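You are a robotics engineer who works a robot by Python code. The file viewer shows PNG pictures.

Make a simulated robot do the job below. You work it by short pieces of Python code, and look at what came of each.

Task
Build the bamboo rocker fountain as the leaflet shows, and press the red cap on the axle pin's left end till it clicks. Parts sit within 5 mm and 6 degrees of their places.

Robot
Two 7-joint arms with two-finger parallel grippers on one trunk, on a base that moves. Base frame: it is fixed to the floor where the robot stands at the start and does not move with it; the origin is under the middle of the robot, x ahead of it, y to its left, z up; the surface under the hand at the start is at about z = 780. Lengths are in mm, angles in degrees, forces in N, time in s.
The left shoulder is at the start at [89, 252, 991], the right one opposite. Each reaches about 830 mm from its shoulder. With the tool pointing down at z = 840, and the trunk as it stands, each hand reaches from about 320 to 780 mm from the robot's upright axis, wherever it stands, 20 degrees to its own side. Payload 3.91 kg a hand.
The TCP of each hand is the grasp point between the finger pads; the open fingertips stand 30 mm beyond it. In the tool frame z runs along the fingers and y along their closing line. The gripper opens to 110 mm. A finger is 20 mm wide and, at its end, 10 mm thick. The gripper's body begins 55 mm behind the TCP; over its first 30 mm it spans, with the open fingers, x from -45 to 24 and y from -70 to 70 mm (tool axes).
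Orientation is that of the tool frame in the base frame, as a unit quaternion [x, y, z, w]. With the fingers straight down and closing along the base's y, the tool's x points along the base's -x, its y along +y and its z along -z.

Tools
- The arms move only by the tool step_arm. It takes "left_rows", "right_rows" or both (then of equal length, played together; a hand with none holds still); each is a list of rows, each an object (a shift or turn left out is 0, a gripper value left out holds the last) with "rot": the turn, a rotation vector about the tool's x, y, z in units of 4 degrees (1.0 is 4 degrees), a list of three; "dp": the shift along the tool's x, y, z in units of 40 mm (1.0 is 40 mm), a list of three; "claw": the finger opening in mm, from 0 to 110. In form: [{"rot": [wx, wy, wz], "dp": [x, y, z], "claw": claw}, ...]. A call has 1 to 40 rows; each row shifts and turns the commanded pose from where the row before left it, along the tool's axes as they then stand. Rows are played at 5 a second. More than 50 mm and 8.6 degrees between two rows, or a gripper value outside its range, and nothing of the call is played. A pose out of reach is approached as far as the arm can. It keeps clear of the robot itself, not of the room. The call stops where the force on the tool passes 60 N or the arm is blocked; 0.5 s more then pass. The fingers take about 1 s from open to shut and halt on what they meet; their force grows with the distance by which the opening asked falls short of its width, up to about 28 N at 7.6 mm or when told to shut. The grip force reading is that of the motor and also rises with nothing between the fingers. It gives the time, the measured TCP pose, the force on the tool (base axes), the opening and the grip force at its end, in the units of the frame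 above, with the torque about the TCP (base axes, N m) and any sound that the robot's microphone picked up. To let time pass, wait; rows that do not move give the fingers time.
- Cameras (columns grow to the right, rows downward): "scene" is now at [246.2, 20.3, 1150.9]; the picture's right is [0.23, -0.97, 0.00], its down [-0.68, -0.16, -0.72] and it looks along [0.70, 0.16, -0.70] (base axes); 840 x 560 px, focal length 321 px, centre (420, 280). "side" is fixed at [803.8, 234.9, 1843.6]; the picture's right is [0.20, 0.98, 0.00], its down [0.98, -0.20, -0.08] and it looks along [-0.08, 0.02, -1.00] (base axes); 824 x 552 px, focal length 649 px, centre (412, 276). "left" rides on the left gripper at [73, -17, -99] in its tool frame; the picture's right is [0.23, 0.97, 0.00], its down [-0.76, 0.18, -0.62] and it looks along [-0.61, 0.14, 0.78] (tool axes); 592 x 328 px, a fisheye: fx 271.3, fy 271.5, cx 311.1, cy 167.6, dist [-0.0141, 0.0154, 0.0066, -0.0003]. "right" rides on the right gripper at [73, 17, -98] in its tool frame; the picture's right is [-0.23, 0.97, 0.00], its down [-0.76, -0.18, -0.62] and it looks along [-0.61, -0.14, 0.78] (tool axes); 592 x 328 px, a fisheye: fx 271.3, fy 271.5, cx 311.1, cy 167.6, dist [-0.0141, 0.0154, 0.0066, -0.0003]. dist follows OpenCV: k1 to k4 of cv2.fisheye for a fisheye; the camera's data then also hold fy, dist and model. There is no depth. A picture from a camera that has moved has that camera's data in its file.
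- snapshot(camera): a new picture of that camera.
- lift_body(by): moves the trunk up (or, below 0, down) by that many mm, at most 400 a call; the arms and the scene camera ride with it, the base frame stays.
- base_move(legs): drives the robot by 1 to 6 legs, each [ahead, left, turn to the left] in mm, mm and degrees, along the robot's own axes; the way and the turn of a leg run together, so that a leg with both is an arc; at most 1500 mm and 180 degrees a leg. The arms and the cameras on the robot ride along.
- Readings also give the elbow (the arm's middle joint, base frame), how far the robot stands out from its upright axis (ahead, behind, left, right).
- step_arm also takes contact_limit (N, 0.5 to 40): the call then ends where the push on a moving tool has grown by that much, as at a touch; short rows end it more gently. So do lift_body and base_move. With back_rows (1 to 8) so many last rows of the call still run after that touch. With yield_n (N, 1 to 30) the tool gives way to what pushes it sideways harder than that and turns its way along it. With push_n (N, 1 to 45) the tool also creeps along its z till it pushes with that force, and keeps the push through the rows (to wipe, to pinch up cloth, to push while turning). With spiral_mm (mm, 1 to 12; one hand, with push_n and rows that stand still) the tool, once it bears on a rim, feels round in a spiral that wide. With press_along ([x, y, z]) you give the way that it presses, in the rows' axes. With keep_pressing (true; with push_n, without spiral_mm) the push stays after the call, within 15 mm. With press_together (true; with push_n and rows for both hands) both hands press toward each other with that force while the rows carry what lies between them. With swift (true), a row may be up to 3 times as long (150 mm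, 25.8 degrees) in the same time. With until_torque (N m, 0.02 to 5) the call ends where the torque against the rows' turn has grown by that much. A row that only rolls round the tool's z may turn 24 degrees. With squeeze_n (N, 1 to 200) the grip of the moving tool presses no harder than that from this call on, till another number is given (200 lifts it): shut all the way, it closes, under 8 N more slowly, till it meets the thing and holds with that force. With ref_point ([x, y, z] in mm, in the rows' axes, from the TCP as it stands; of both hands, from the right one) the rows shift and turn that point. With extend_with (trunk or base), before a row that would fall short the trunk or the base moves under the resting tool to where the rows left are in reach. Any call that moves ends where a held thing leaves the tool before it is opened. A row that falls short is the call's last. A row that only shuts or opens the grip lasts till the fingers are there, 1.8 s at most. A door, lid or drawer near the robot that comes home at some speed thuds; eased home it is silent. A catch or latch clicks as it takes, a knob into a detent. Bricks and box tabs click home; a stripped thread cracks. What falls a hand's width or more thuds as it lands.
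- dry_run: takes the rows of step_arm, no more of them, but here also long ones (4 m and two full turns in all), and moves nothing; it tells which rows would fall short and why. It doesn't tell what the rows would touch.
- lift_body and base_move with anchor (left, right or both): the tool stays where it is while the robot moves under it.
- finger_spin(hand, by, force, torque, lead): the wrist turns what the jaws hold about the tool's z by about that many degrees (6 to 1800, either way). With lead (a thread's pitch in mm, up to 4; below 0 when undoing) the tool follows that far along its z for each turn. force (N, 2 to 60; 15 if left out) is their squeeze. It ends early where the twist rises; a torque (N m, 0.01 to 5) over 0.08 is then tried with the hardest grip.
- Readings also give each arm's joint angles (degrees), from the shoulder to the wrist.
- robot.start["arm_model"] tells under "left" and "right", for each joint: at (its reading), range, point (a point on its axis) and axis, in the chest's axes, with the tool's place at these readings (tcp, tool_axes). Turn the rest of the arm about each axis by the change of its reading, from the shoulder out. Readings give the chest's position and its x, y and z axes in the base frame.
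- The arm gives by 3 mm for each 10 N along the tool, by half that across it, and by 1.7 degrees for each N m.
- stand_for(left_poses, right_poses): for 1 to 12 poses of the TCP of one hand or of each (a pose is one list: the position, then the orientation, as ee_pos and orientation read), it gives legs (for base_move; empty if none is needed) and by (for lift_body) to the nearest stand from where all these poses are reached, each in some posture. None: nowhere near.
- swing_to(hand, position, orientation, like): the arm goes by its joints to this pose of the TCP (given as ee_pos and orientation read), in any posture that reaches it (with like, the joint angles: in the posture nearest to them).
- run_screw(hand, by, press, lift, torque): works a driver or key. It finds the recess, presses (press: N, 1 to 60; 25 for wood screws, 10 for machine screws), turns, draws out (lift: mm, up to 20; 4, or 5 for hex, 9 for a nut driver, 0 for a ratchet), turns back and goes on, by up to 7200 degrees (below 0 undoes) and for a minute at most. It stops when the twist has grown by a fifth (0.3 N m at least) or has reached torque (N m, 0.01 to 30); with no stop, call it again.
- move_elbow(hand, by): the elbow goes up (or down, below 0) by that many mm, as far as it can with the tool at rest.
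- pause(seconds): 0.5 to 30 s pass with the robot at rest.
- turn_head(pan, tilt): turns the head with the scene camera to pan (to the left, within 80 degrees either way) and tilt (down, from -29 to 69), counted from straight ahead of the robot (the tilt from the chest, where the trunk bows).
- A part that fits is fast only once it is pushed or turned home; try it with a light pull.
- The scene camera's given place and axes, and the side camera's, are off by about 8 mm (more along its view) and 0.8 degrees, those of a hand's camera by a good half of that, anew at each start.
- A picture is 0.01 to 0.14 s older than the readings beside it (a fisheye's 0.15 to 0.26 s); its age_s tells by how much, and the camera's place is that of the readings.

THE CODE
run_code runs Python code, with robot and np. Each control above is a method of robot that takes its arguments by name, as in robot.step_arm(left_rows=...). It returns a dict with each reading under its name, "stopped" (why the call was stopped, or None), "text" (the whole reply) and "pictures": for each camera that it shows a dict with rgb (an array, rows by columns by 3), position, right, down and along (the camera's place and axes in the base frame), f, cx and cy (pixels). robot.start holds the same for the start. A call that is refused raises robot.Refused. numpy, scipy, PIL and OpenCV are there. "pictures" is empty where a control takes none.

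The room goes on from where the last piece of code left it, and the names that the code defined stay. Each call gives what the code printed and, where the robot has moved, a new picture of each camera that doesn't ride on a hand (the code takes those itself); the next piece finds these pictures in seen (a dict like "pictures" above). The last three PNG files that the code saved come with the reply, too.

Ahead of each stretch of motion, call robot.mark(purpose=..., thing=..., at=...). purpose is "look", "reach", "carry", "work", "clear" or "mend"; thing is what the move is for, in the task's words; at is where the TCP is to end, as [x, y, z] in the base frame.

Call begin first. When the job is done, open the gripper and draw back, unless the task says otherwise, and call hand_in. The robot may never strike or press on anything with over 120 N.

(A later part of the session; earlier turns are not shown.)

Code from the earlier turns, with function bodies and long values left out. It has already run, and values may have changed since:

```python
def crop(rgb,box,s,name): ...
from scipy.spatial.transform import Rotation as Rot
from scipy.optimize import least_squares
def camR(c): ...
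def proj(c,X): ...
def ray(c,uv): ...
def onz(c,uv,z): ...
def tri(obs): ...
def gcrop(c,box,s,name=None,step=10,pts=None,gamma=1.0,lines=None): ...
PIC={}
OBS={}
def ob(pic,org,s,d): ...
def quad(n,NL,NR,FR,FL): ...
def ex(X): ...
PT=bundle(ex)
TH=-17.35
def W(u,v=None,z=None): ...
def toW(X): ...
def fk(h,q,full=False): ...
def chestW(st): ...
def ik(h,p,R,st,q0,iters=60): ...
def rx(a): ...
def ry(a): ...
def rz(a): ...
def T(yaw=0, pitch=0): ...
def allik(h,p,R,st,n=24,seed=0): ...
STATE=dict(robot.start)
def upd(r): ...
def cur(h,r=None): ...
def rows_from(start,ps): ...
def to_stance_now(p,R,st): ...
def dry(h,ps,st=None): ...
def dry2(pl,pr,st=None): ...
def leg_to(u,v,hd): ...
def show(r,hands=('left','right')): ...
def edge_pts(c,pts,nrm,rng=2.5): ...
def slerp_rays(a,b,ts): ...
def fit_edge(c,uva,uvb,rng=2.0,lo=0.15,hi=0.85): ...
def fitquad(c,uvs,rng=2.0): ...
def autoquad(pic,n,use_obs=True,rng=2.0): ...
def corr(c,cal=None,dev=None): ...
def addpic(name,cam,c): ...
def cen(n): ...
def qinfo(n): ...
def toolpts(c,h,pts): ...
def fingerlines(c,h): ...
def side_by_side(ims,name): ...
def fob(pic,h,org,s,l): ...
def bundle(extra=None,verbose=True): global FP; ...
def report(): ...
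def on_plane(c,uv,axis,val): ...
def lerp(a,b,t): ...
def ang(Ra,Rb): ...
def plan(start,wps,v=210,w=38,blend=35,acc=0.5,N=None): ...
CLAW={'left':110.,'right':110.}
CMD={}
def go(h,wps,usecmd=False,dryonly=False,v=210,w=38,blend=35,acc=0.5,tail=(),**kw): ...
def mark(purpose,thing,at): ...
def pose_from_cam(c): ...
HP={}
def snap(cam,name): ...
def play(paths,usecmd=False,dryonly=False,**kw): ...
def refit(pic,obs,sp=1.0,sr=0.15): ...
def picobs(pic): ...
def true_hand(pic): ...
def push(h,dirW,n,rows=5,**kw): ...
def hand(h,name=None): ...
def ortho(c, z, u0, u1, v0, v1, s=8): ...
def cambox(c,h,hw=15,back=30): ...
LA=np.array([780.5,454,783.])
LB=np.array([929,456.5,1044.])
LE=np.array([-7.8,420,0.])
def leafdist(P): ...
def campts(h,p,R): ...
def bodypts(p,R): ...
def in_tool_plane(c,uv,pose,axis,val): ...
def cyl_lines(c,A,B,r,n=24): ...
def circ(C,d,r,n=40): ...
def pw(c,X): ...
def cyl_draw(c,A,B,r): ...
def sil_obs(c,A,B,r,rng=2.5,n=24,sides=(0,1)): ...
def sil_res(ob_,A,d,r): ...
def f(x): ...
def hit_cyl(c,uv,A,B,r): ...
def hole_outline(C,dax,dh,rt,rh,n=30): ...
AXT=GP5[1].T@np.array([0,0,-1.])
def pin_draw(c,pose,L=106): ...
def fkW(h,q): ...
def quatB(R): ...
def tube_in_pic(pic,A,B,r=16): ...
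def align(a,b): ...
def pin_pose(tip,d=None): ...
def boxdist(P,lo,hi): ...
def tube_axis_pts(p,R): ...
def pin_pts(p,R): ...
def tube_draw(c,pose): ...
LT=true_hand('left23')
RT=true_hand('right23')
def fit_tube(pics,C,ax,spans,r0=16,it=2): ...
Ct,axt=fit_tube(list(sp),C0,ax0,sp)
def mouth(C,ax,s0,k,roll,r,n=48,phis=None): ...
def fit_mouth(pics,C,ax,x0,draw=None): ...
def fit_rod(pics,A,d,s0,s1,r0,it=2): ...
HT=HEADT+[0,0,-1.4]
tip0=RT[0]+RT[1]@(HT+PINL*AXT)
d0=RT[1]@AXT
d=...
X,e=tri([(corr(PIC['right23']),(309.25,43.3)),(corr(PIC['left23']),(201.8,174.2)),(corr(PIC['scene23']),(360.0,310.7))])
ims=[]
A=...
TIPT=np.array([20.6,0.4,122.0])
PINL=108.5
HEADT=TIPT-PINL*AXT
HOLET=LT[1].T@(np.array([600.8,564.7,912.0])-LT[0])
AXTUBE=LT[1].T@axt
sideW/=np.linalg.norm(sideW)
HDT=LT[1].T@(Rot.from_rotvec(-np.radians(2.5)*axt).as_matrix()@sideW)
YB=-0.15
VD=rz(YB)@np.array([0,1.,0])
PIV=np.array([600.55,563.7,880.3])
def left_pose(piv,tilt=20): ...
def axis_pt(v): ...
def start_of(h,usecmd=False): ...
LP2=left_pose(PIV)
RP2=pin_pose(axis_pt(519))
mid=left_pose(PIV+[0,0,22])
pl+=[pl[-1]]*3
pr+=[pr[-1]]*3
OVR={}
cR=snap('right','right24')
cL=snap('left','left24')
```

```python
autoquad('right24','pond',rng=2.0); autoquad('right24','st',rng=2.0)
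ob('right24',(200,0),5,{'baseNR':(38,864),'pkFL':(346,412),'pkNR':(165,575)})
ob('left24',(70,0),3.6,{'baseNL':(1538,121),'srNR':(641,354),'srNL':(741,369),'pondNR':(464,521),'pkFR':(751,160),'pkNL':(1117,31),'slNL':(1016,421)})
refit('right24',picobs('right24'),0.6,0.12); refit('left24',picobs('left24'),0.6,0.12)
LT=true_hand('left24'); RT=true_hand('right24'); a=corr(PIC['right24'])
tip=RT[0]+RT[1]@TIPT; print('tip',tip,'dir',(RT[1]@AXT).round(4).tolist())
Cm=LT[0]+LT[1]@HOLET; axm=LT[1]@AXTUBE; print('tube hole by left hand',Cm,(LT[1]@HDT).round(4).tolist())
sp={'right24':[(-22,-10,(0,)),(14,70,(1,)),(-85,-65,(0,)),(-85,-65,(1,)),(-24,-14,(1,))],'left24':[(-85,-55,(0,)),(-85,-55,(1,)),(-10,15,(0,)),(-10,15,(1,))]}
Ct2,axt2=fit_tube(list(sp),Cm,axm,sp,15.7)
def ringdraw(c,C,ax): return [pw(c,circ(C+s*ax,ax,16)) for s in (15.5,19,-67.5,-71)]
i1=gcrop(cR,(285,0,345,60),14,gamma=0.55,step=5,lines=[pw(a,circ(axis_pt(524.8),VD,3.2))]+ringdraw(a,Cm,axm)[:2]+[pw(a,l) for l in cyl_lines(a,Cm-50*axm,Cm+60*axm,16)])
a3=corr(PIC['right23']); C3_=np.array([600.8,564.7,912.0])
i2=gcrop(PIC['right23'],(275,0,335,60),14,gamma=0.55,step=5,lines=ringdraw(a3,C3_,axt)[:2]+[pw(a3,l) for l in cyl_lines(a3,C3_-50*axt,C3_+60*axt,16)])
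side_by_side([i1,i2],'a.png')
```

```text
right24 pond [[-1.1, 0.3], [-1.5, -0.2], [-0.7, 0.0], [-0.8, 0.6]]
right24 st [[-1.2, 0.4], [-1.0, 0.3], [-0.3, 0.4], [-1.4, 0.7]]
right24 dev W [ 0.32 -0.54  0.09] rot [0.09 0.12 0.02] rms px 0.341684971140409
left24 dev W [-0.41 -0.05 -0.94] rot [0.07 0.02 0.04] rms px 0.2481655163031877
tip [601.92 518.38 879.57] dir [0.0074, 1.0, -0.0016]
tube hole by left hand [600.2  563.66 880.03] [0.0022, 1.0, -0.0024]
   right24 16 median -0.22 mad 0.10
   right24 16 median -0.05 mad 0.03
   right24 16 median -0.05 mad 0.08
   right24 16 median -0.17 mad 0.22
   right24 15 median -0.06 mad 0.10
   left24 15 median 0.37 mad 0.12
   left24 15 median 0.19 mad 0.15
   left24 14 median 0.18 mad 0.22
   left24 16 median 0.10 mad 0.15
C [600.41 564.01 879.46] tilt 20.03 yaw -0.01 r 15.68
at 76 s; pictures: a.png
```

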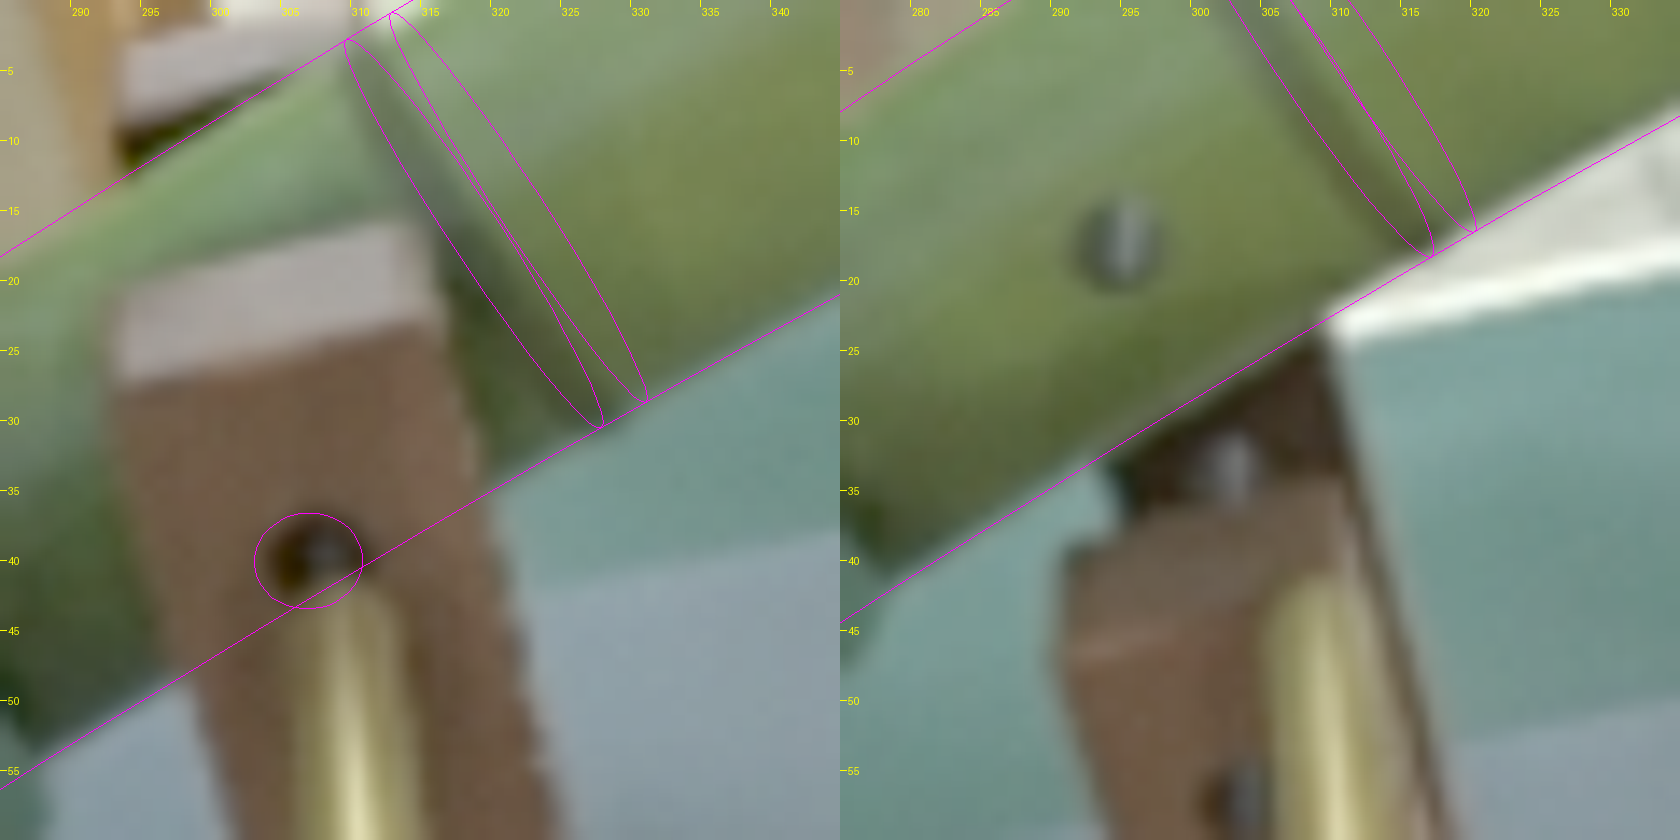

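```python
PIV=np.array([600.8,563.7,880.3])
OVR={'left':LT,'right':RT}
pr=plan(start_of('right'),[(*pin_pose(axis_pt(520.5)),0)],v=10,acc=0.2,N=2)
pr+=[(*pin_pose(axis_pt(v)),0.) for v in np.arange(524,621.5,4.8)]
pl=[(LT[0]+np.array([0.15,0,0.45]),LT[1],0.)]*len(pr)
mark('work','axle pin',pr[-1][0])
r=play({'left':pl,'right':pr},contact_limit=5); OVR={}
print('tip',HP['right'][0]+HP['right'][1]@TIPT)
cR=snap('right','right25'); cL=snap('left','left25')
gcrop(cR,(200,0,450,200),5,'a.png',gamma=0.7,pts=proj(corr(cR),list(PT.values())))
gcrop(cL,(130,60,430,240),5,'b.png',gamma=0.6)
```

```text
left n 23 at [558.27 563.56 883.38] err [-0.81  0.21  0.  ] rot [-0.   -0.07  0.04] reading-cam [ 1.19 -0.19  0.02]
right n 23 at [599.72 496.49 886.46] err [-0.91  0.09  0.64] rot [-0.08  0.35  0.02] reading-cam [ 0.56 -0.41 -0.76]
t 81.3 stopped: None
left W [559.45 563.37 883.4 ] z [0.345, 0.039, -0.938] y [-0.008, 0.999, 0.038] F [ 0.5  0.9 -0.8] Tq [-0.03  0.01  0.05] w 30.9 gf 27.9 
   q [146.7, 25.1, -95.6, 132.0, 87.4, -87.2, 104.9] elbow [ 533.  859. 1103.]
right W [600.28 496.08 885.7 ] z [-0.003, 0.977, -0.212] y [1.0, 0.001, -0.006] F [ 0.6 -2.2  0.8] Tq [ 0.03 -0.01 -0.05] w 16.6 gf 28.4 
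   q [117.8, 46.8, -94.3, 122.9, -41.3, 13.3, -60.3] elbow [512.  15. 961.]
   left joints allow a turn about the tool's z of [270.0, -60.0]
   right joints allow a turn about the tool's z of [340.0, -140.0]
tip [599.97 620.08 880.75]
at 81 s; pictures: scene, side, a.png, b.png
```

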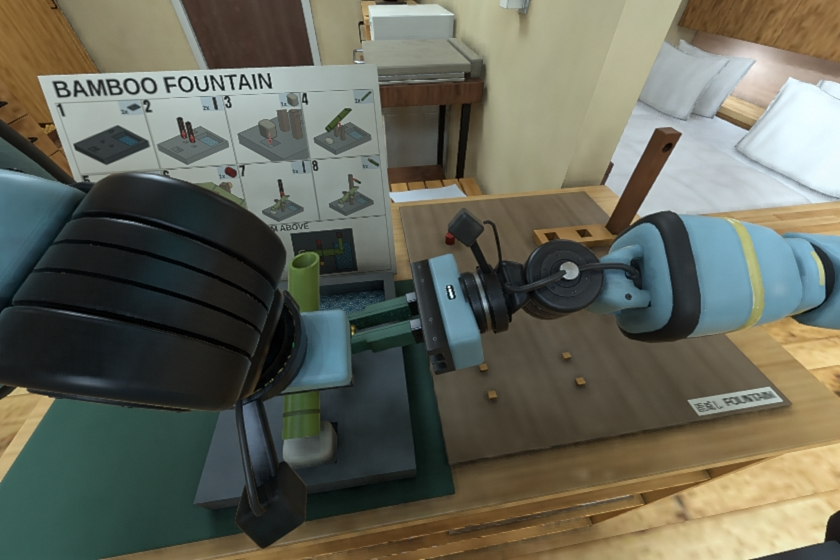

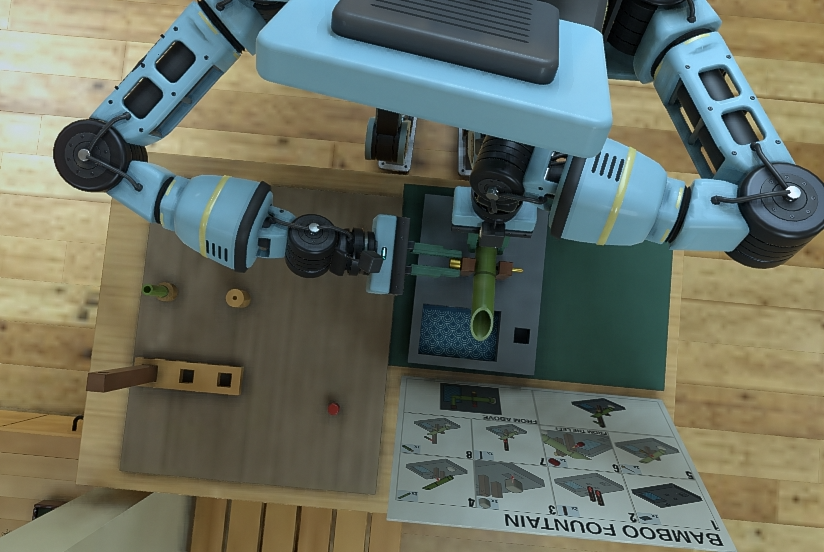

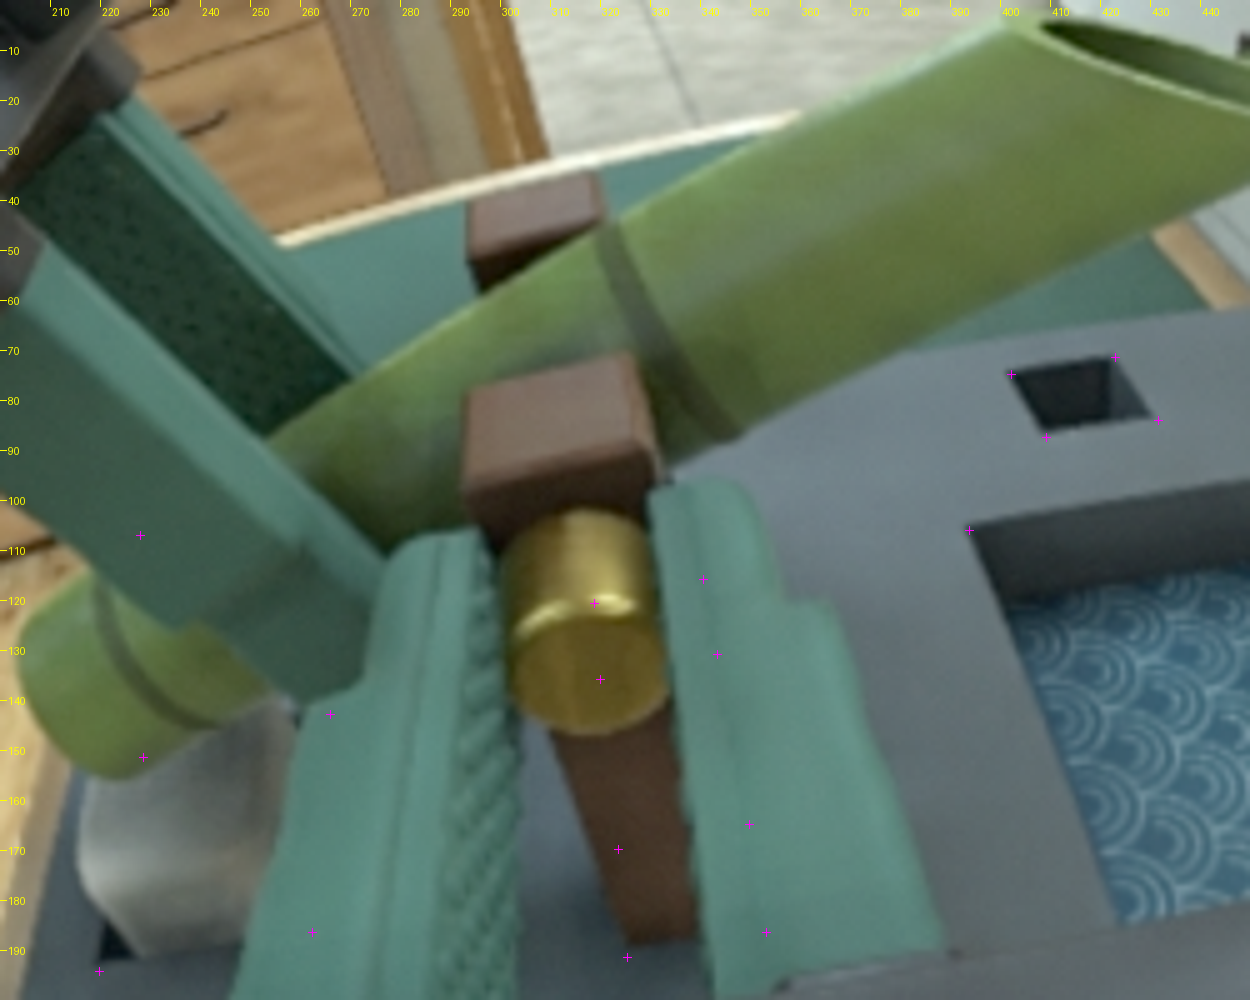

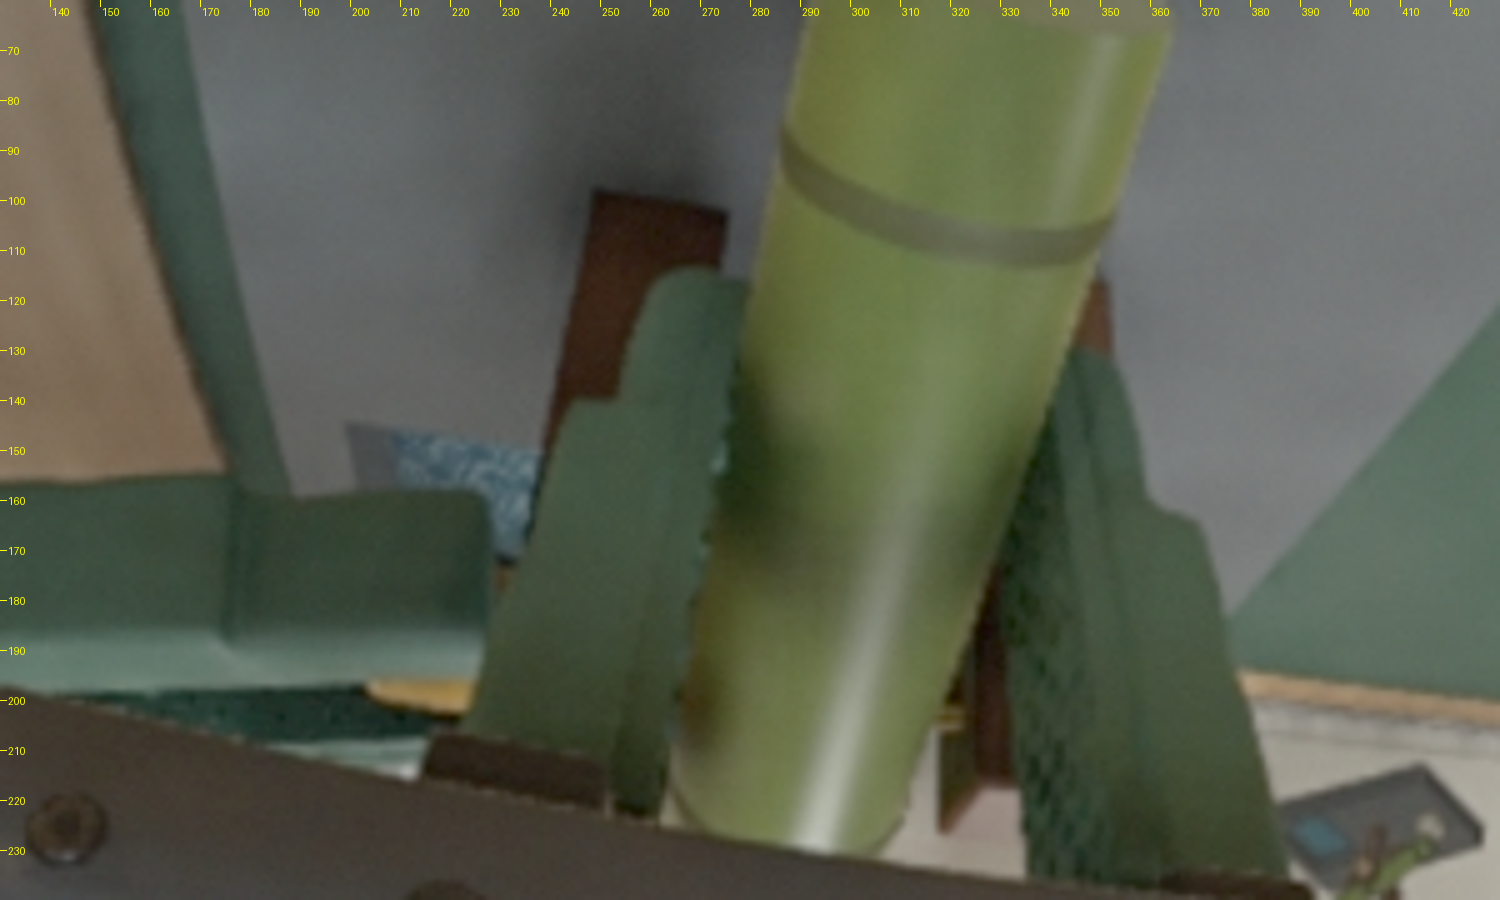

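```python
ob('right11',(190,0),5,{'capTop':(221,223)})
ob('left20',(0,0),2,{'capTop':(1100,346)})
for k in [k for k in OBS if k[1]=='capTop' and k[0] in('left1','left20')]: OBS.pop(k)
X,e=tri([(corr(PIC[p]),uv) for (p,k),uv in OBS.items() if k=='capTop']); CAP=toW(X); print(CAP,e,toW(PT['labNL']))
ims=[]
for k,box,s in [('right11',(205,10,265,70),8),('right12',(240,160,300,220),8),('scene16',(435,220,465,250),16)]:
    c=corr(PIC[k]); ims.append(gcrop(c,box,s,gamma=0.8,lines=cyl_draw(c,CAP,[CAP[0],CAP[1],787.3],8.5)))
side_by_side(ims,'a.png')
def cap_grasp(yaw,a):
    R=T(yaw,a); zt=787.3+2.0+10*np.sin(np.radians(a)); tipc=np.array([CAP[0],CAP[1],zt])
    ctr=np.array([CAP[0],CAP[1],(zt+CAP[2])/2]); tipc=ctr+R[:,2]*((ctr[2]-zt)/-R[2,2]); return tipc-30*R[:,2],R
p,R=start_of('left')[:2]; x,y,hd=STATE['robot x, y, heading']; STN=(*toW([x,y,0])[:2],hd-TH)
for yaw,a in [(-35,15),(-35,20),(-35,25),(-35,30),(-20,25)]:
    G,Rg=cap_grasp(yaw,a); q,e,el,mg=ik('left',G,Rg,STN,[128,-5,-90,55,90,-70,0]); print(yaw,a,G,q.round(),'elbow',el.round(),round(mg),end=' ')
    go('left',[(p-75*R[:,2],R,50),(np.array([740,500,985.]),T(-25,a),44),(G-50*Rg[:,2],Rg,40),(G,Rg,40)],dryonly=True)
```

```text
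[841.58 354.78 804.75] [array([0.1, 0.1]), array([0., 0.]), array([-0.2,  0.3])] [498.3  140.43 787.38]
-35 15 [836.63 358.25 820.87] [128. -23. -79.   2.  80. -76.  -3.] elbow [ 548.  590. 1005.] 0 16 rows: left hand would fall short: row 13, 14, 15 (row 13: the arm would meet the robot's body; short by 26.0 mm and 1.0 degrees; no clear posture reaches the last pose from here; it does with the base 100.0 mm ahead and 0.0 to the left; it does with the tool turned by [-24.0, -18.0, 0.0] degrees about the base axes; with extend_with the robot looks for a place from which the rows are in reach)
-35 20 [834.97 359.41 820.91] [125. -19. -82.  31.  77. -74.  14.] elbow [557. 608. 986.] 4 16 rows: left hand would fall short: row 14, 15, 16 (row 14: the arm would meet the robot's body; short by 24.0 mm and 1.0 degrees; no clear posture reaches the last pose from here; it does with the base 100.0 mm ahead and 0.0 to the left; it does with the tool turned by [-12.0, -9.0, 0.0] degrees about the base axes; with extend_with the robot looks for a place from which the rows are in reach)
-35 25 [833.34 360.55 820.72] [123. -13. -82.  44.  73. -70.  22.] elbow [569. 643. 978.] 10 16 rows: every row is in reach
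-35 30 [831.77 361.66 820.28] [122.  -9. -83.  54.  68. -67.  27.] elbow [575. 667. 969.] 14 15 rows: every row is in reach
-20 25 [832.13 358.23 820.72] [124. -16. -84.  43.  69. -73.  39.] elbow [564. 627. 982.] 7 16 rows: left hand would fall short: row 14, 16 (row 14: the arm would meet the robot's body; short by 12.0 mm and 0.0 degrees; no clear posture reaches the last pose from here; it does with the base 0.0 mm ahead and -100.0 to the left; it does with the tool turned by [-9.0, -12.0, 0.0] degrees about the base axes; with extend_with the robot looks for a place from which the rows are in reach)
at 81 s; pictures: scene, side, a.png
```

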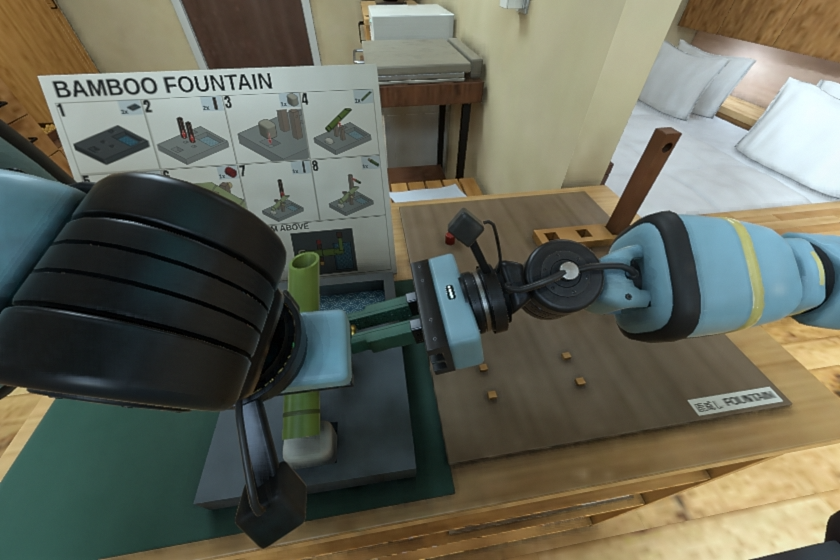

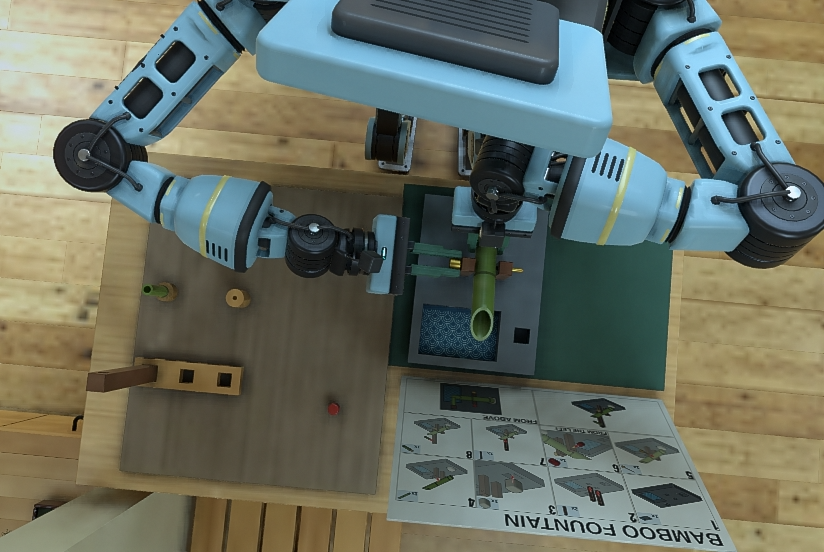

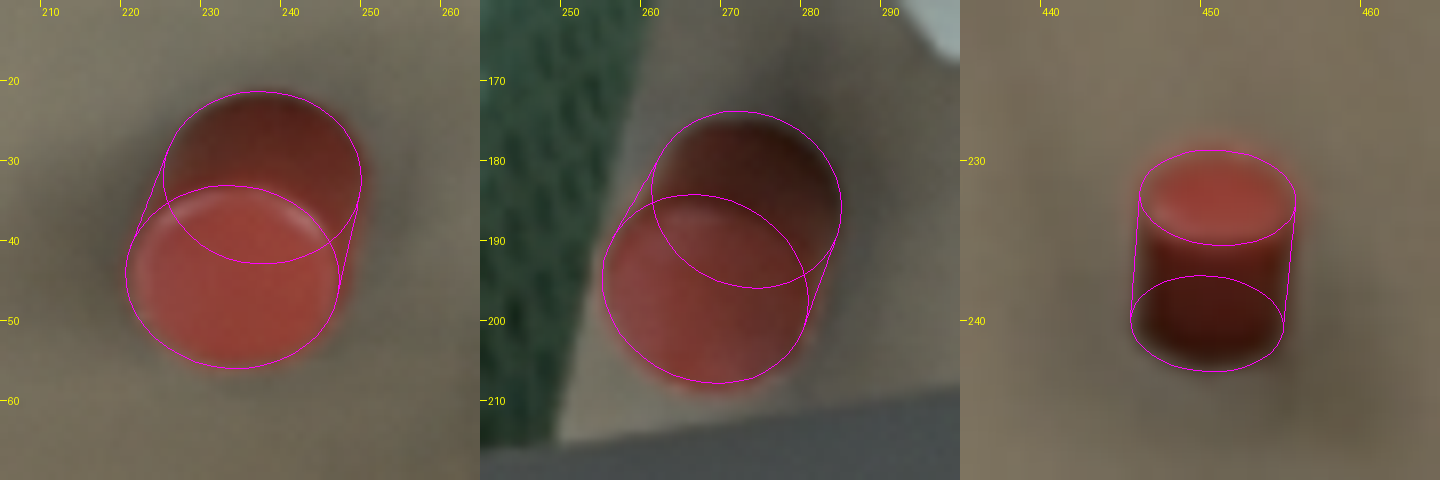

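```python
CAP=np.array([841.7,354.9,804.9])
def bodypts(p,R):
    L=[[x,y,z] for x in (-24,0,24) for y in np.linspace(-57,57,9) for z in (-55,-80,-105)]+[[-45,y,z] for y in (-16,16) for z in (-60,-110)]
    return p+np.array(L,float)@R.T
def arm_clear(h,q,P):
    pp,RR,pts=fkW(h,q); el,wr=pts[3],pts[5]; L=np.linalg.norm(wr-el); d=(wr-el)/L; s=np.linspace(0,L,40)
    rad=np.interp(s,[0,40,60,140,175,220,250,265,L],[68,55,42,40,52,62,62,45,52]); C=el+s[:,None]*d
    return (np.linalg.norm(C[:,None]-P[None],axis=2)-rad[:,None]).min()
t22=np.array([np.cos(np.radians(22.6)),0,np.sin(np.radians(22.6))])
FOUNT=np.vstack([mouth(PIV,t22,90,1.27,0,16,24)]+[circ(PIV+s*t22,t22,16,12) for s in range(-85,75,15)]+[[[u,v,893] for u in (591,611) for v in (524,545,582,603)],[[601,620,883]]])
LEAFP=np.array([LA+(LB-LA)*a+LE*b for a in np.linspace(0,1,25) for b in np.linspace(0,0.5,12)])
RH=np.vstack([campts('right',*HP['right']),bodypts(*HP['right'])])
for yaw in (-10,-20,-30,-40,-55):
  for a in (26,30,34):
    G,Rg=cap_grasp(yaw,a); q,e,el,mg=ik('left',G,Rg,STN,[128,-5,-90,55,90,-70,0])
    print(yaw,a,'q2 %.0f q4 %.0f'%(q[1],q[3]),'elbow',el.round(),'body-leaf %.0f cam-leaf %.0f'%(min(leafdist(bodypts(G-k*Rg[:,2],Rg)) for k in (0,25,50)),min(leafdist(campts('left',G-k*Rg[:,2],Rg)) for k in (0,25,50))),
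      'arm-fount %.0f arm-leaf %.0f arm-rhand %.0f'%(arm_clear('left',q,FOUNT),arm_clear('left',q,LEAFP),arm_clear('left',q,RH)),'cam z %.0f'%campts('left',G,Rg)[:,2].min())
```

```text
-10 26 q2 -18 q4 41 elbow [560. 615. 983.] body-leaf 39 cam-leaf 129 arm-fount 37 arm-leaf 112 arm-rhand -1 cam z 862
-10 30 q2 -15 q4 48 elbow [565. 630. 978.] body-leaf 39 cam-leaf 128 arm-fount 33 arm-leaf 118 arm-rhand -6 cam z 853
-10 34 q2 -13 q4 54 elbow [569. 643. 973.] body-leaf 40 cam-leaf 127 arm-fount 30 arm-leaf 122 arm-rhand -12 cam z 844
-20 26 q2 -15 q4 45 elbow [566. 632. 980.] body-leaf 30 cam-leaf 113 arm-fount 35 arm-leaf 101 arm-rhand 10 cam z 862
-20 30 q2 -12 q4 52 elbow [571. 649. 975.] body-leaf 30 cam-leaf 111 arm-fount 32 arm-leaf 106 arm-rhand 6 cam z 853
-20 34 q2 -10 q4 58 elbow [574. 663. 969.] body-leaf 29 cam-leaf 109 arm-fount 24 arm-leaf 110 arm-rhand 2 cam z 844
-30 26 q2 -13 q4 46 elbow [570. 644. 977.] body-leaf 23 cam-leaf 96 arm-fount 33 arm-leaf 89 arm-rhand 22 cam z 862
-30 30 q2 -10 q4 53 elbow [574. 662. 971.] body-leaf 21 cam-leaf 94 arm-fount 24 arm-leaf 93 arm-rhand 20 cam z 853
-30 34 q2 -7 q4 59 elbow [577. 678. 964.] body-leaf 19 cam-leaf 91 arm-fount 14 arm-leaf 97 arm-rhand 15 cam z 844
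-40 26 q2 -12 q4 46 elbow [572. 651. 975.] body-leaf 16 cam-leaf 80 arm-fount 29 arm-leaf 77 arm-rhand 33 cam z 862
-40 30 q2 -8 q4 53 elbow [576. 671. 968.] body-leaf 14 cam-leaf 77 arm-fount 18 arm-leaf 80 arm-rhand 30 cam z 853
-40 34 q2 -5 q4 59 elbow [578. 688. 960.] body-leaf 13 cam-leaf 75 arm-fount 8 arm-leaf 83 arm-rhand 25 cam z 844
-55 26 q2 -12 q4 42 elbow [571. 651. 972.] body-leaf 6 cam-leaf 56 arm-fount 26 arm-leaf 57 arm-rhand 45 cam z 862
-55 30 q2 -8 q4 49 elbow [576. 673. 964.] body-leaf 6 cam-leaf 53 arm-fount 16 arm-leaf 59 arm-rhand 44 cam z 853
-55 34 q2 -5 q4 55 elbow [578. 691. 955.] body-leaf 7 cam-leaf 50 arm-fount 7 arm-leaf 60 arm-rhand 44 cam z 844
at 81 s; pictures: none, as the robot has not moved
```

```python
def fingerpts(p,R,w): return p+np.array([[x,sg*(w/2+y),z] for x in (-10,10) for sg in (-1,1) for y in (0,14) for z in (30,10,-20,-50)],float)@R.T
def mind(A,B): return np.linalg.norm(A[:,None]-B[None],axis=2).min()
G6,R6=cap_grasp(-32,27); print(G6)
p,R=start_of('left')[:2]
dR=Rot.from_rotvec(-np.radians(2.0)*VD).as_matrix(); p1=PIV+dR@(p-PIV); R1_=dR@R; print(p1-p)
wps=[(p1-78*R1_[:,2],R1_,50,30),(np.array([700,510,990.]),T(-18,27),44,60),(G6-95*R6[:,2]+[12,-8,0],R6,40,30),(G6-42*R6[:,2],R6,40)]
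ps=plan((p1,R1_,46.),wps); q=np.array(STATE['left_joint angles']); out=[]
for a,Ra,w in ps:
    Pn=np.vstack([campts('left',a,Ra),bodypts(a,Ra),fingerpts(a,Ra,w)]); q,e,el,mg=ik('left',a,Ra,STN,q,25)
    out.append([mind(Pn,FOUNT),mind(Pn,RH),leafdist(Pn),arm_clear('left',q,FOUNT),arm_clear('left',q,RH),el[2]])
print(np.round(out).T)
rr=play({'left':[(p1,R1_,0.),(p1,R1_,46.)]+ps+[(G6,R6,40.)]},dryonly=True); assert 'every row' in rr['text']
mark('clear','bamboo tube',wps[0][0])
r=play({'left':[((p+p1)/2,Rot.from_rotvec(-np.radians(1.0)*VD).as_matrix()@R,0.),(p1,R1_,0.),(p1,R1_,46.)]})
mark('reach','red cap',G6)
r=go('left',wps,v=190,tail=[None]*3); show(r,('right',))
c=snap('left','left26'); cc=corr(c); gcrop(c,(230,20,400,170),7,'a.png',gamma=0.8,lines=cyl_draw(cc,CAP,[CAP[0],CAP[1],787.3],8.6)+fingerlines(c,'left'))
```

```text
[832.54 360.62 820.57]
[-0.08  0.   -1.49]
[[   8.   16.   44.   42.   33.   28.   40.   62.   90.   93.  100.  102.  102.  103.]
 [  59.   70.   73.   63.   54.   48.   45.   43.   41.   28.   20.   20.   16.   19.]
 [ 219.  236.  260.  234.  202.  170.  137.  103.   73.   45.   39.   45.   35.   32.]
 [ 149.  170.  202.  200.  194.  187.  172.  152.  130.  112.   96.   76.   57.   51.]
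 [ 143.  163.  187.  174.  160.  152.  142.  125.  103.   83.   65.   45.   35.   33.]
 [1090. 1099. 1117. 1112. 1103. 1094. 1084. 1071. 1056. 1042. 1028. 1011.  996.  990.]]
17 rows: every row is in reach
left n 3 at [559.1  562.3  881.36] err [ 0.91 -1.25 -0.53] rot [ 0.18 -0.2  -0.08] reading-cam [0.97 0.1  0.74]
t 82.2 stopped: None
left W [560.07 562.41 882.1 ] z [0.381, 0.04, -0.924] y [-0.008, 0.999, 0.04] F [ 0.2  0.1 -0.2] Tq [ 0.   -0.01 -0.04] w 45.8 gf 0.0 
   q [146.9, 24.5, -96.2, 133.2, 84.9, -87.5, 106.9] elbow [ 534.  856. 1106.]
   left joints allow a turn about the tool's z of [280.0, -60.0]
left n 19 at [817.72 372.72 859.03] err [1.35 1.99 1.04] rot [0.1  0.2  0.11] reading-cam [ 0.92 -0.14 -0.53]
t 87.0 stopped: None
left W [818.64 372.58 858.5 ] z [0.381, -0.239, -0.893] y [0.528, 0.849, -0.002] F [ 0.9  0.2 -0.5] Tq [0.   0.03 0.04] w 40.7 gf 0.0 
   q [130.1, -7.7, -91.2, 54.9, 80.8, -67.7, 31.6] elbow [ 568.  673. 1022.]
   left joints allow a turn about the tool's z of [200.0, -140.0]
t 87.0 stopped: None
right W [600.48 496.77 886.1 ] z [-0.004, 0.977, -0.214] y [1.0, 0.003, -0.006] F [ 0.5 -2.3 -0.5] Tq [-0.03 -0.03 -0.01] w 16.6 gf 28.0 
   q [117.7, 46.8, -94.3, 122.9, -41.3, 13.4, -60.3] elbow [512.  18. 958.]
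   left joints allow a turn about the tool's z of [200.0, -140.0]
at 88 s; pictures: scene, side, a.png
```

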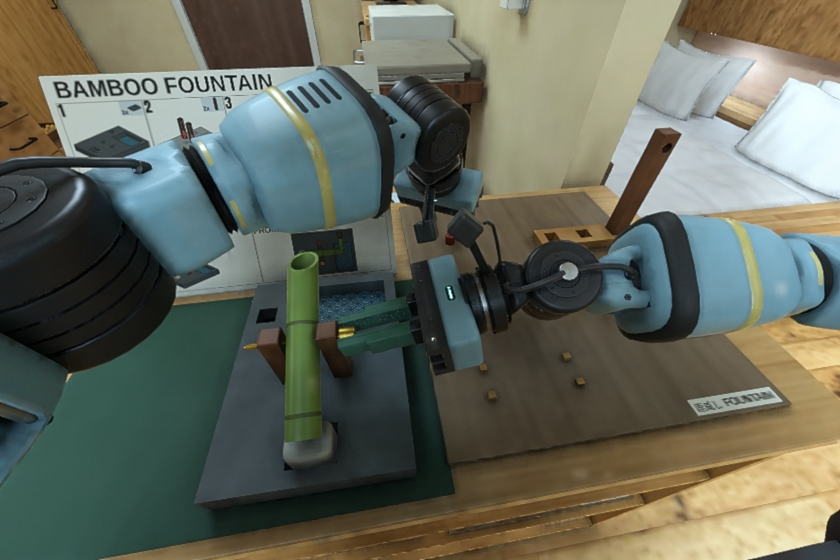

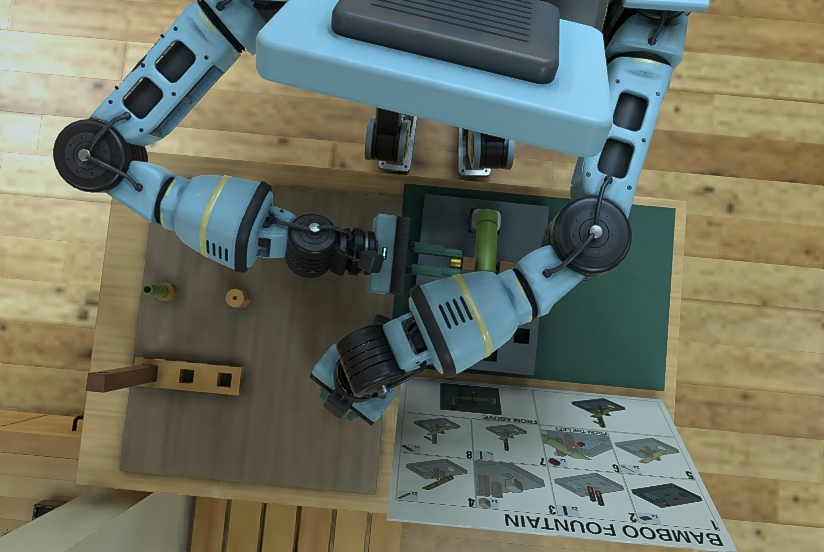

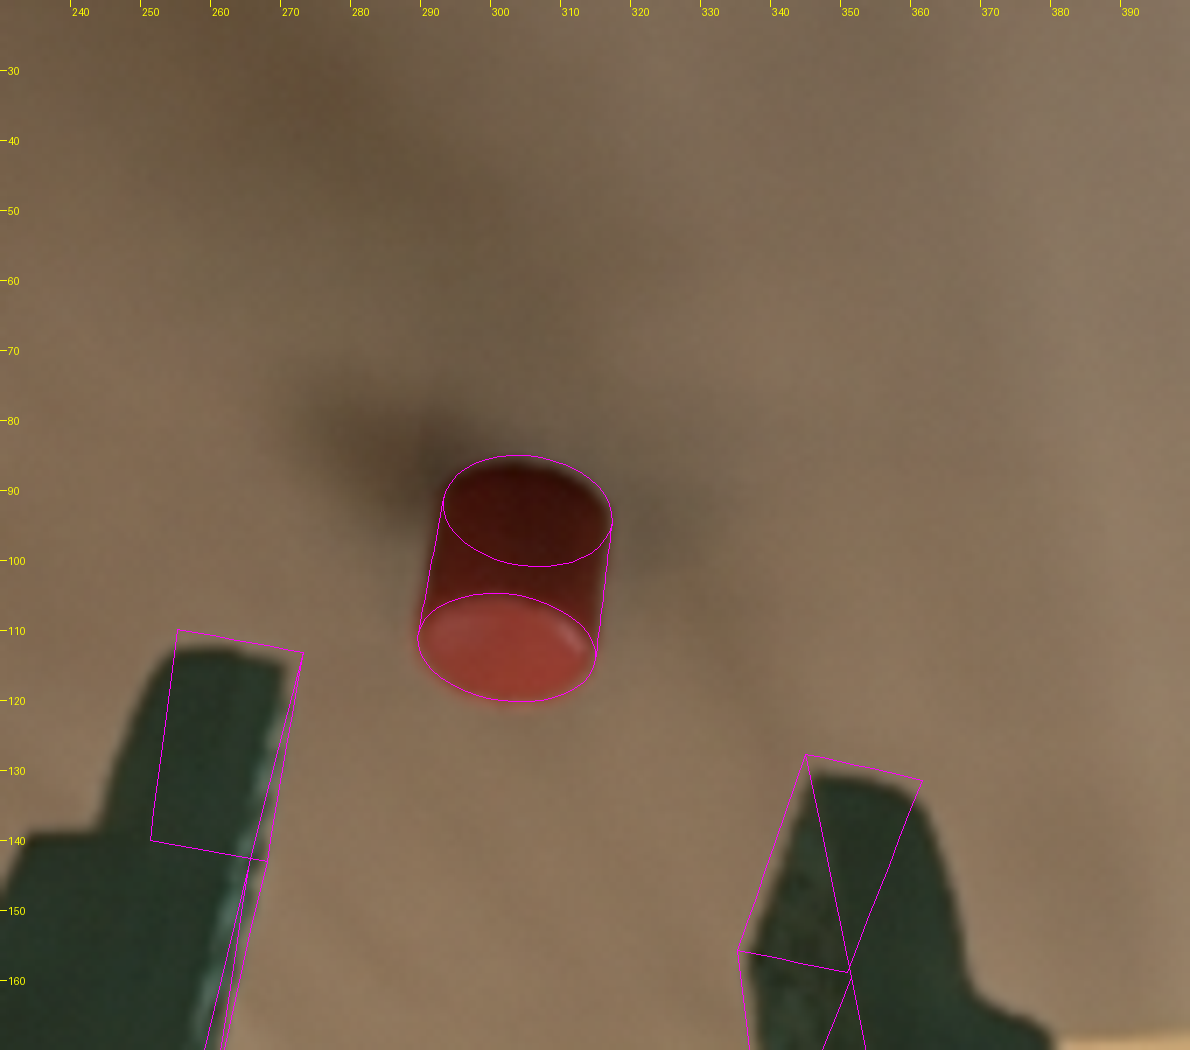

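```python
G6b=G6+1.2*R6[:,2]
r=go('left',[(G6b,R6,32)],v=70,tail=[None]*2)
c=snap('left','left27'); cc=corr(c); gcrop(c,(230,40,400,190),7,'a.png',gamma=0.8,lines=cyl_draw(cc,CAP,[CAP[0],CAP[1],787.3],8.6))
p,R=HP['left']; print('cap centre in tool',R.T@(CAP-[0,0,8.8]-p),'lowest corner',(p+28.4*R[:,2]+10*R[:,0])[2])
```

```text
left n 8 at [832.63 360.32 819.29] err [-0.37 -0.02 -0.21] rot [ 0.05 -0.23  0.12] reading-cam [0.09 0.73 0.11]
t 93.1 stopped: None
left W [832.72 361.05 819.4 ] z [0.389, -0.24, -0.89] y [0.528, 0.849, 0.002] F [ 0.2  0.2 -0.1] Tq [-0.02  0.   -0.02] w 32.7 gf 0.1 
   q [125.6, -12.4, -91.9, 45.7, 78.8, -64.1, 27.4] elbow [567. 647. 999.]
   left joints allow a turn about the tool's z of [200.0, -150.0]
cap centre in tool [ 1.16  0.17 25.47] lowest corner 789.45338763183
at 94 s; pictures: scene, side, a.png
```

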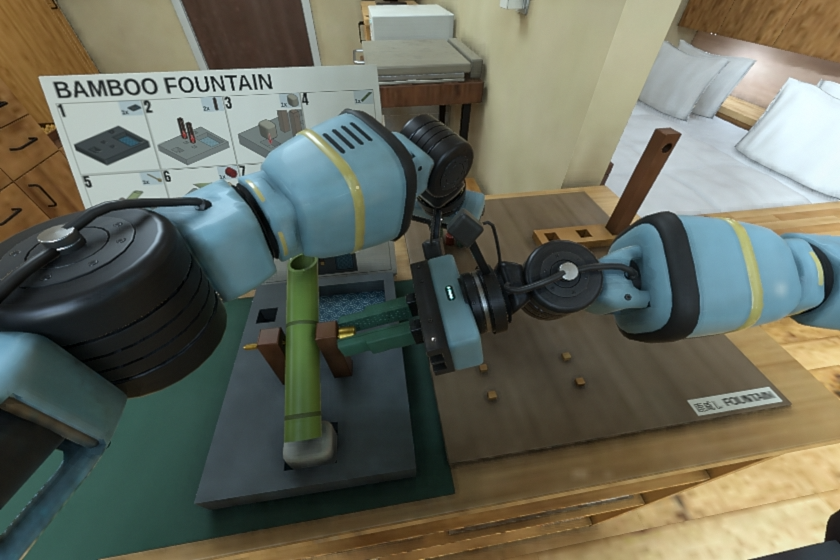

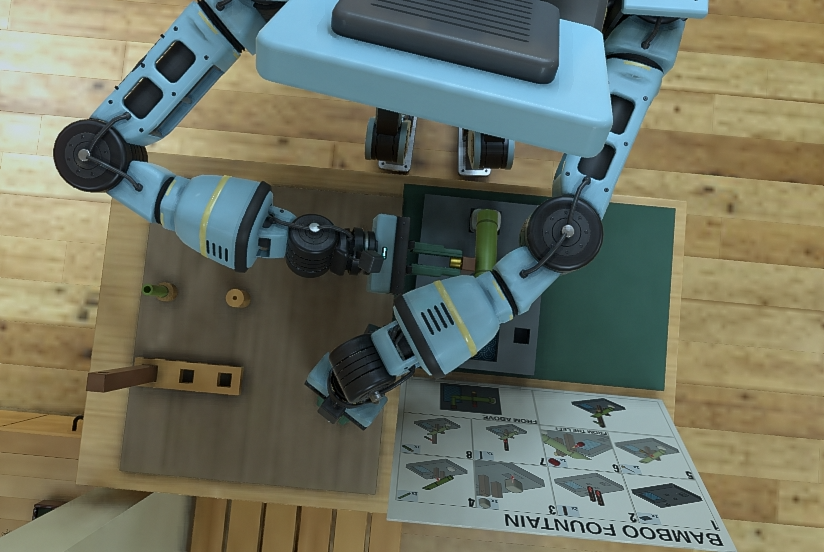

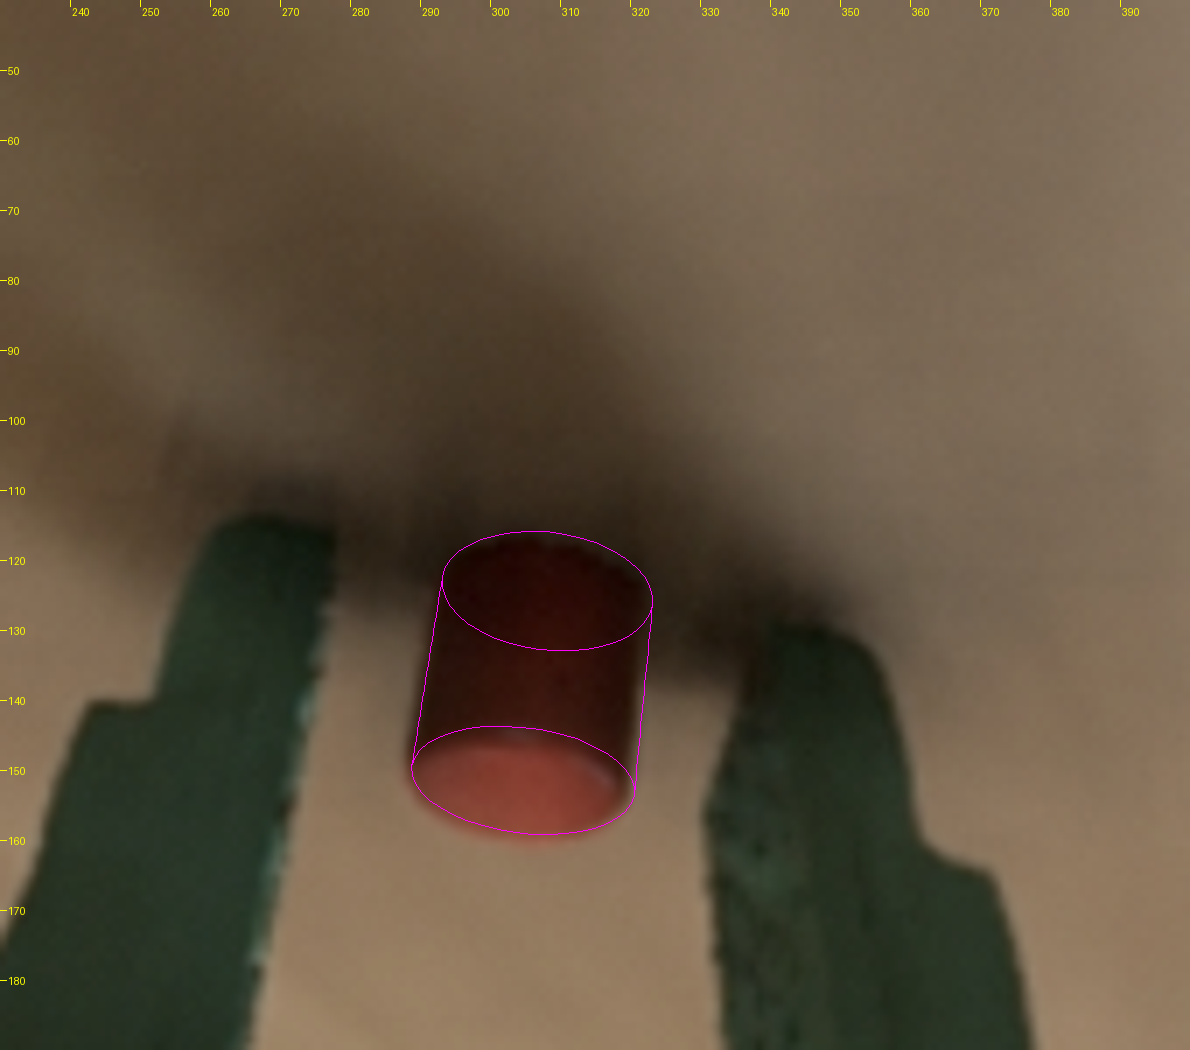

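```python
p,R=start_of('left')[:2]
r=play({'left':[(p,R,0.),(p,R,0.)]})
c=snap('left','left28'); cc=corr(c); p,R=HP['left']
CAPO=R.T@(np.array([CAP[0],CAP[1],787.3])-p); CAPO[1]=0; CAPAX=R.T@np.array([0,0,-1.]); CAPAX[1]=0; CAPAX/=np.linalg.norm(CAPAX); print(CAPO,CAPAX)
def cap_draw(c,pose): 
    p,R=pose; o=p+R@CAPO; return cyl_draw(c,o,o-17.6*(R@CAPAX),8.6)
gcrop(c,(260,90,360,180),9,'a.png',gamma=0.6,lines=cap_draw(cc,HP['left']))
def cap_pose(o):
    R=T(90,27-90); R=align(R@CAPAX,-VD)@R; return np.array(o,float)-R@CAPO,R
LP3=cap_pose(axis_pt(629)); print(LP3[0],ang(R,LP3[1]))
wps=[(p+[0,0,25]-20*R[:,2],R,0,15),(np.array([790,390,930.]),R,0,40),(np.array([715,540,1000.]),lerp((p,R,0),(*LP3,0),0.25)[1],0,60),(np.array([620,700,965.]),lerp((p,R,0),(*LP3,0),0.8)[1],0,50),(LP3[0]+[0,25,6],LP3[1],0,12),(*LP3,0)]
ps=plan(start_of('left'),wps); q=np.array(STATE['left_joint angles']); out=[]
for a,Ra,w in ps:
    Pn=np.vstack([campts('left',a,Ra),bodypts(a,Ra),fingerpts(a,Ra,17)]); q,e,el,mg=ik('left',a,Ra,STN,q,25)
    out.append([mind(Pn,FOUNT),mind(Pn,RH),leafdist(Pn),arm_clear('left',q,FOUNT),arm_clear('left',q,RH),arm_clear('left',q,LEAFP),el[2],mg,Pn[:,2].min()])
print(np.round(out).T.astype(int)); print(q.round(),el.round())
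rr=play({'left':ps+[(*cap_pose(axis_pt(600)),0.)]},dryonly=True)
```

```text
left n 2 at [832.56 360.03 819.23] err [-0.02 -0.26 -0.05] rot [ 0. -0.  0.] reading-cam [0.16 0.71 0.07]
t 98.3 stopped: None
left W [832.71 360.73 819.3 ] z [0.389, -0.24, -0.89] y [0.528, 0.849, 0.002] F [ 0.4 -0.2  0.3] Tq [-0.01  0.01  0.01] w 17.1 gf 27.7 
   q [125.6, -12.5, -91.9, 45.6, 78.8, -64.1, 27.4] elbow [563. 644. 997.]
   left joints allow a turn about the tool's z of [200.0, -150.0]
[ 5.25  0.   33.19] [0.46 0.   0.89]
[601.05 660.93 890.77] 139.84308048698227
[[ 117  111  103  103  102   97   81   57   46   45   40   38   42   46   51   58   68   73   73   70   62   50   39   20   13]
 [  31   27   18   23   34   58   76   82   89   98  108  119  130  142  155  168  183  195  204  210  212  210  208  192  185]
 [  22   27   42   55   54   66   88  109  125  138  149  158  165  170  173  176  179  179  178  176  172  166  161  158  157]
 [  40   53   74   96  116  131  149  167  181  191  198  204  211  218  225  230  236  242  246  243  234  221  209  189  181]
 [  26   32   43   65   96  126  157  188  212  232  249  264  277  292  307  323  340  354  366  371  371  366  361  342  335]
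 [  94  107  133  161  183  196  208  219  224  226  225  224  224  226  231  239  249  259  268  274  277  274  272  260  255]
 [ 988  994 1008 1023 1034 1039 1045 1049 1048 1044 1038 1029 1019 1008  998  987  977  967  957  947  938  929  921  912  908]
 [  12   13   16   20   25   29   27   25   25   24   25   25   26   27   28   29   31   33   34   32   29   27   24   23   22]
 [ 796  819  852  885  908  922  935  947  953  955  955  952  948  945  942  939  937  933  928  920  908  893  879  870  868]]
[ 88.  65. -48. 122. 125. -58. 130.] [ 381. 1034.  908.]
26 rows: every row is in reach
at 100 s; pictures: scene, side, a.png
```

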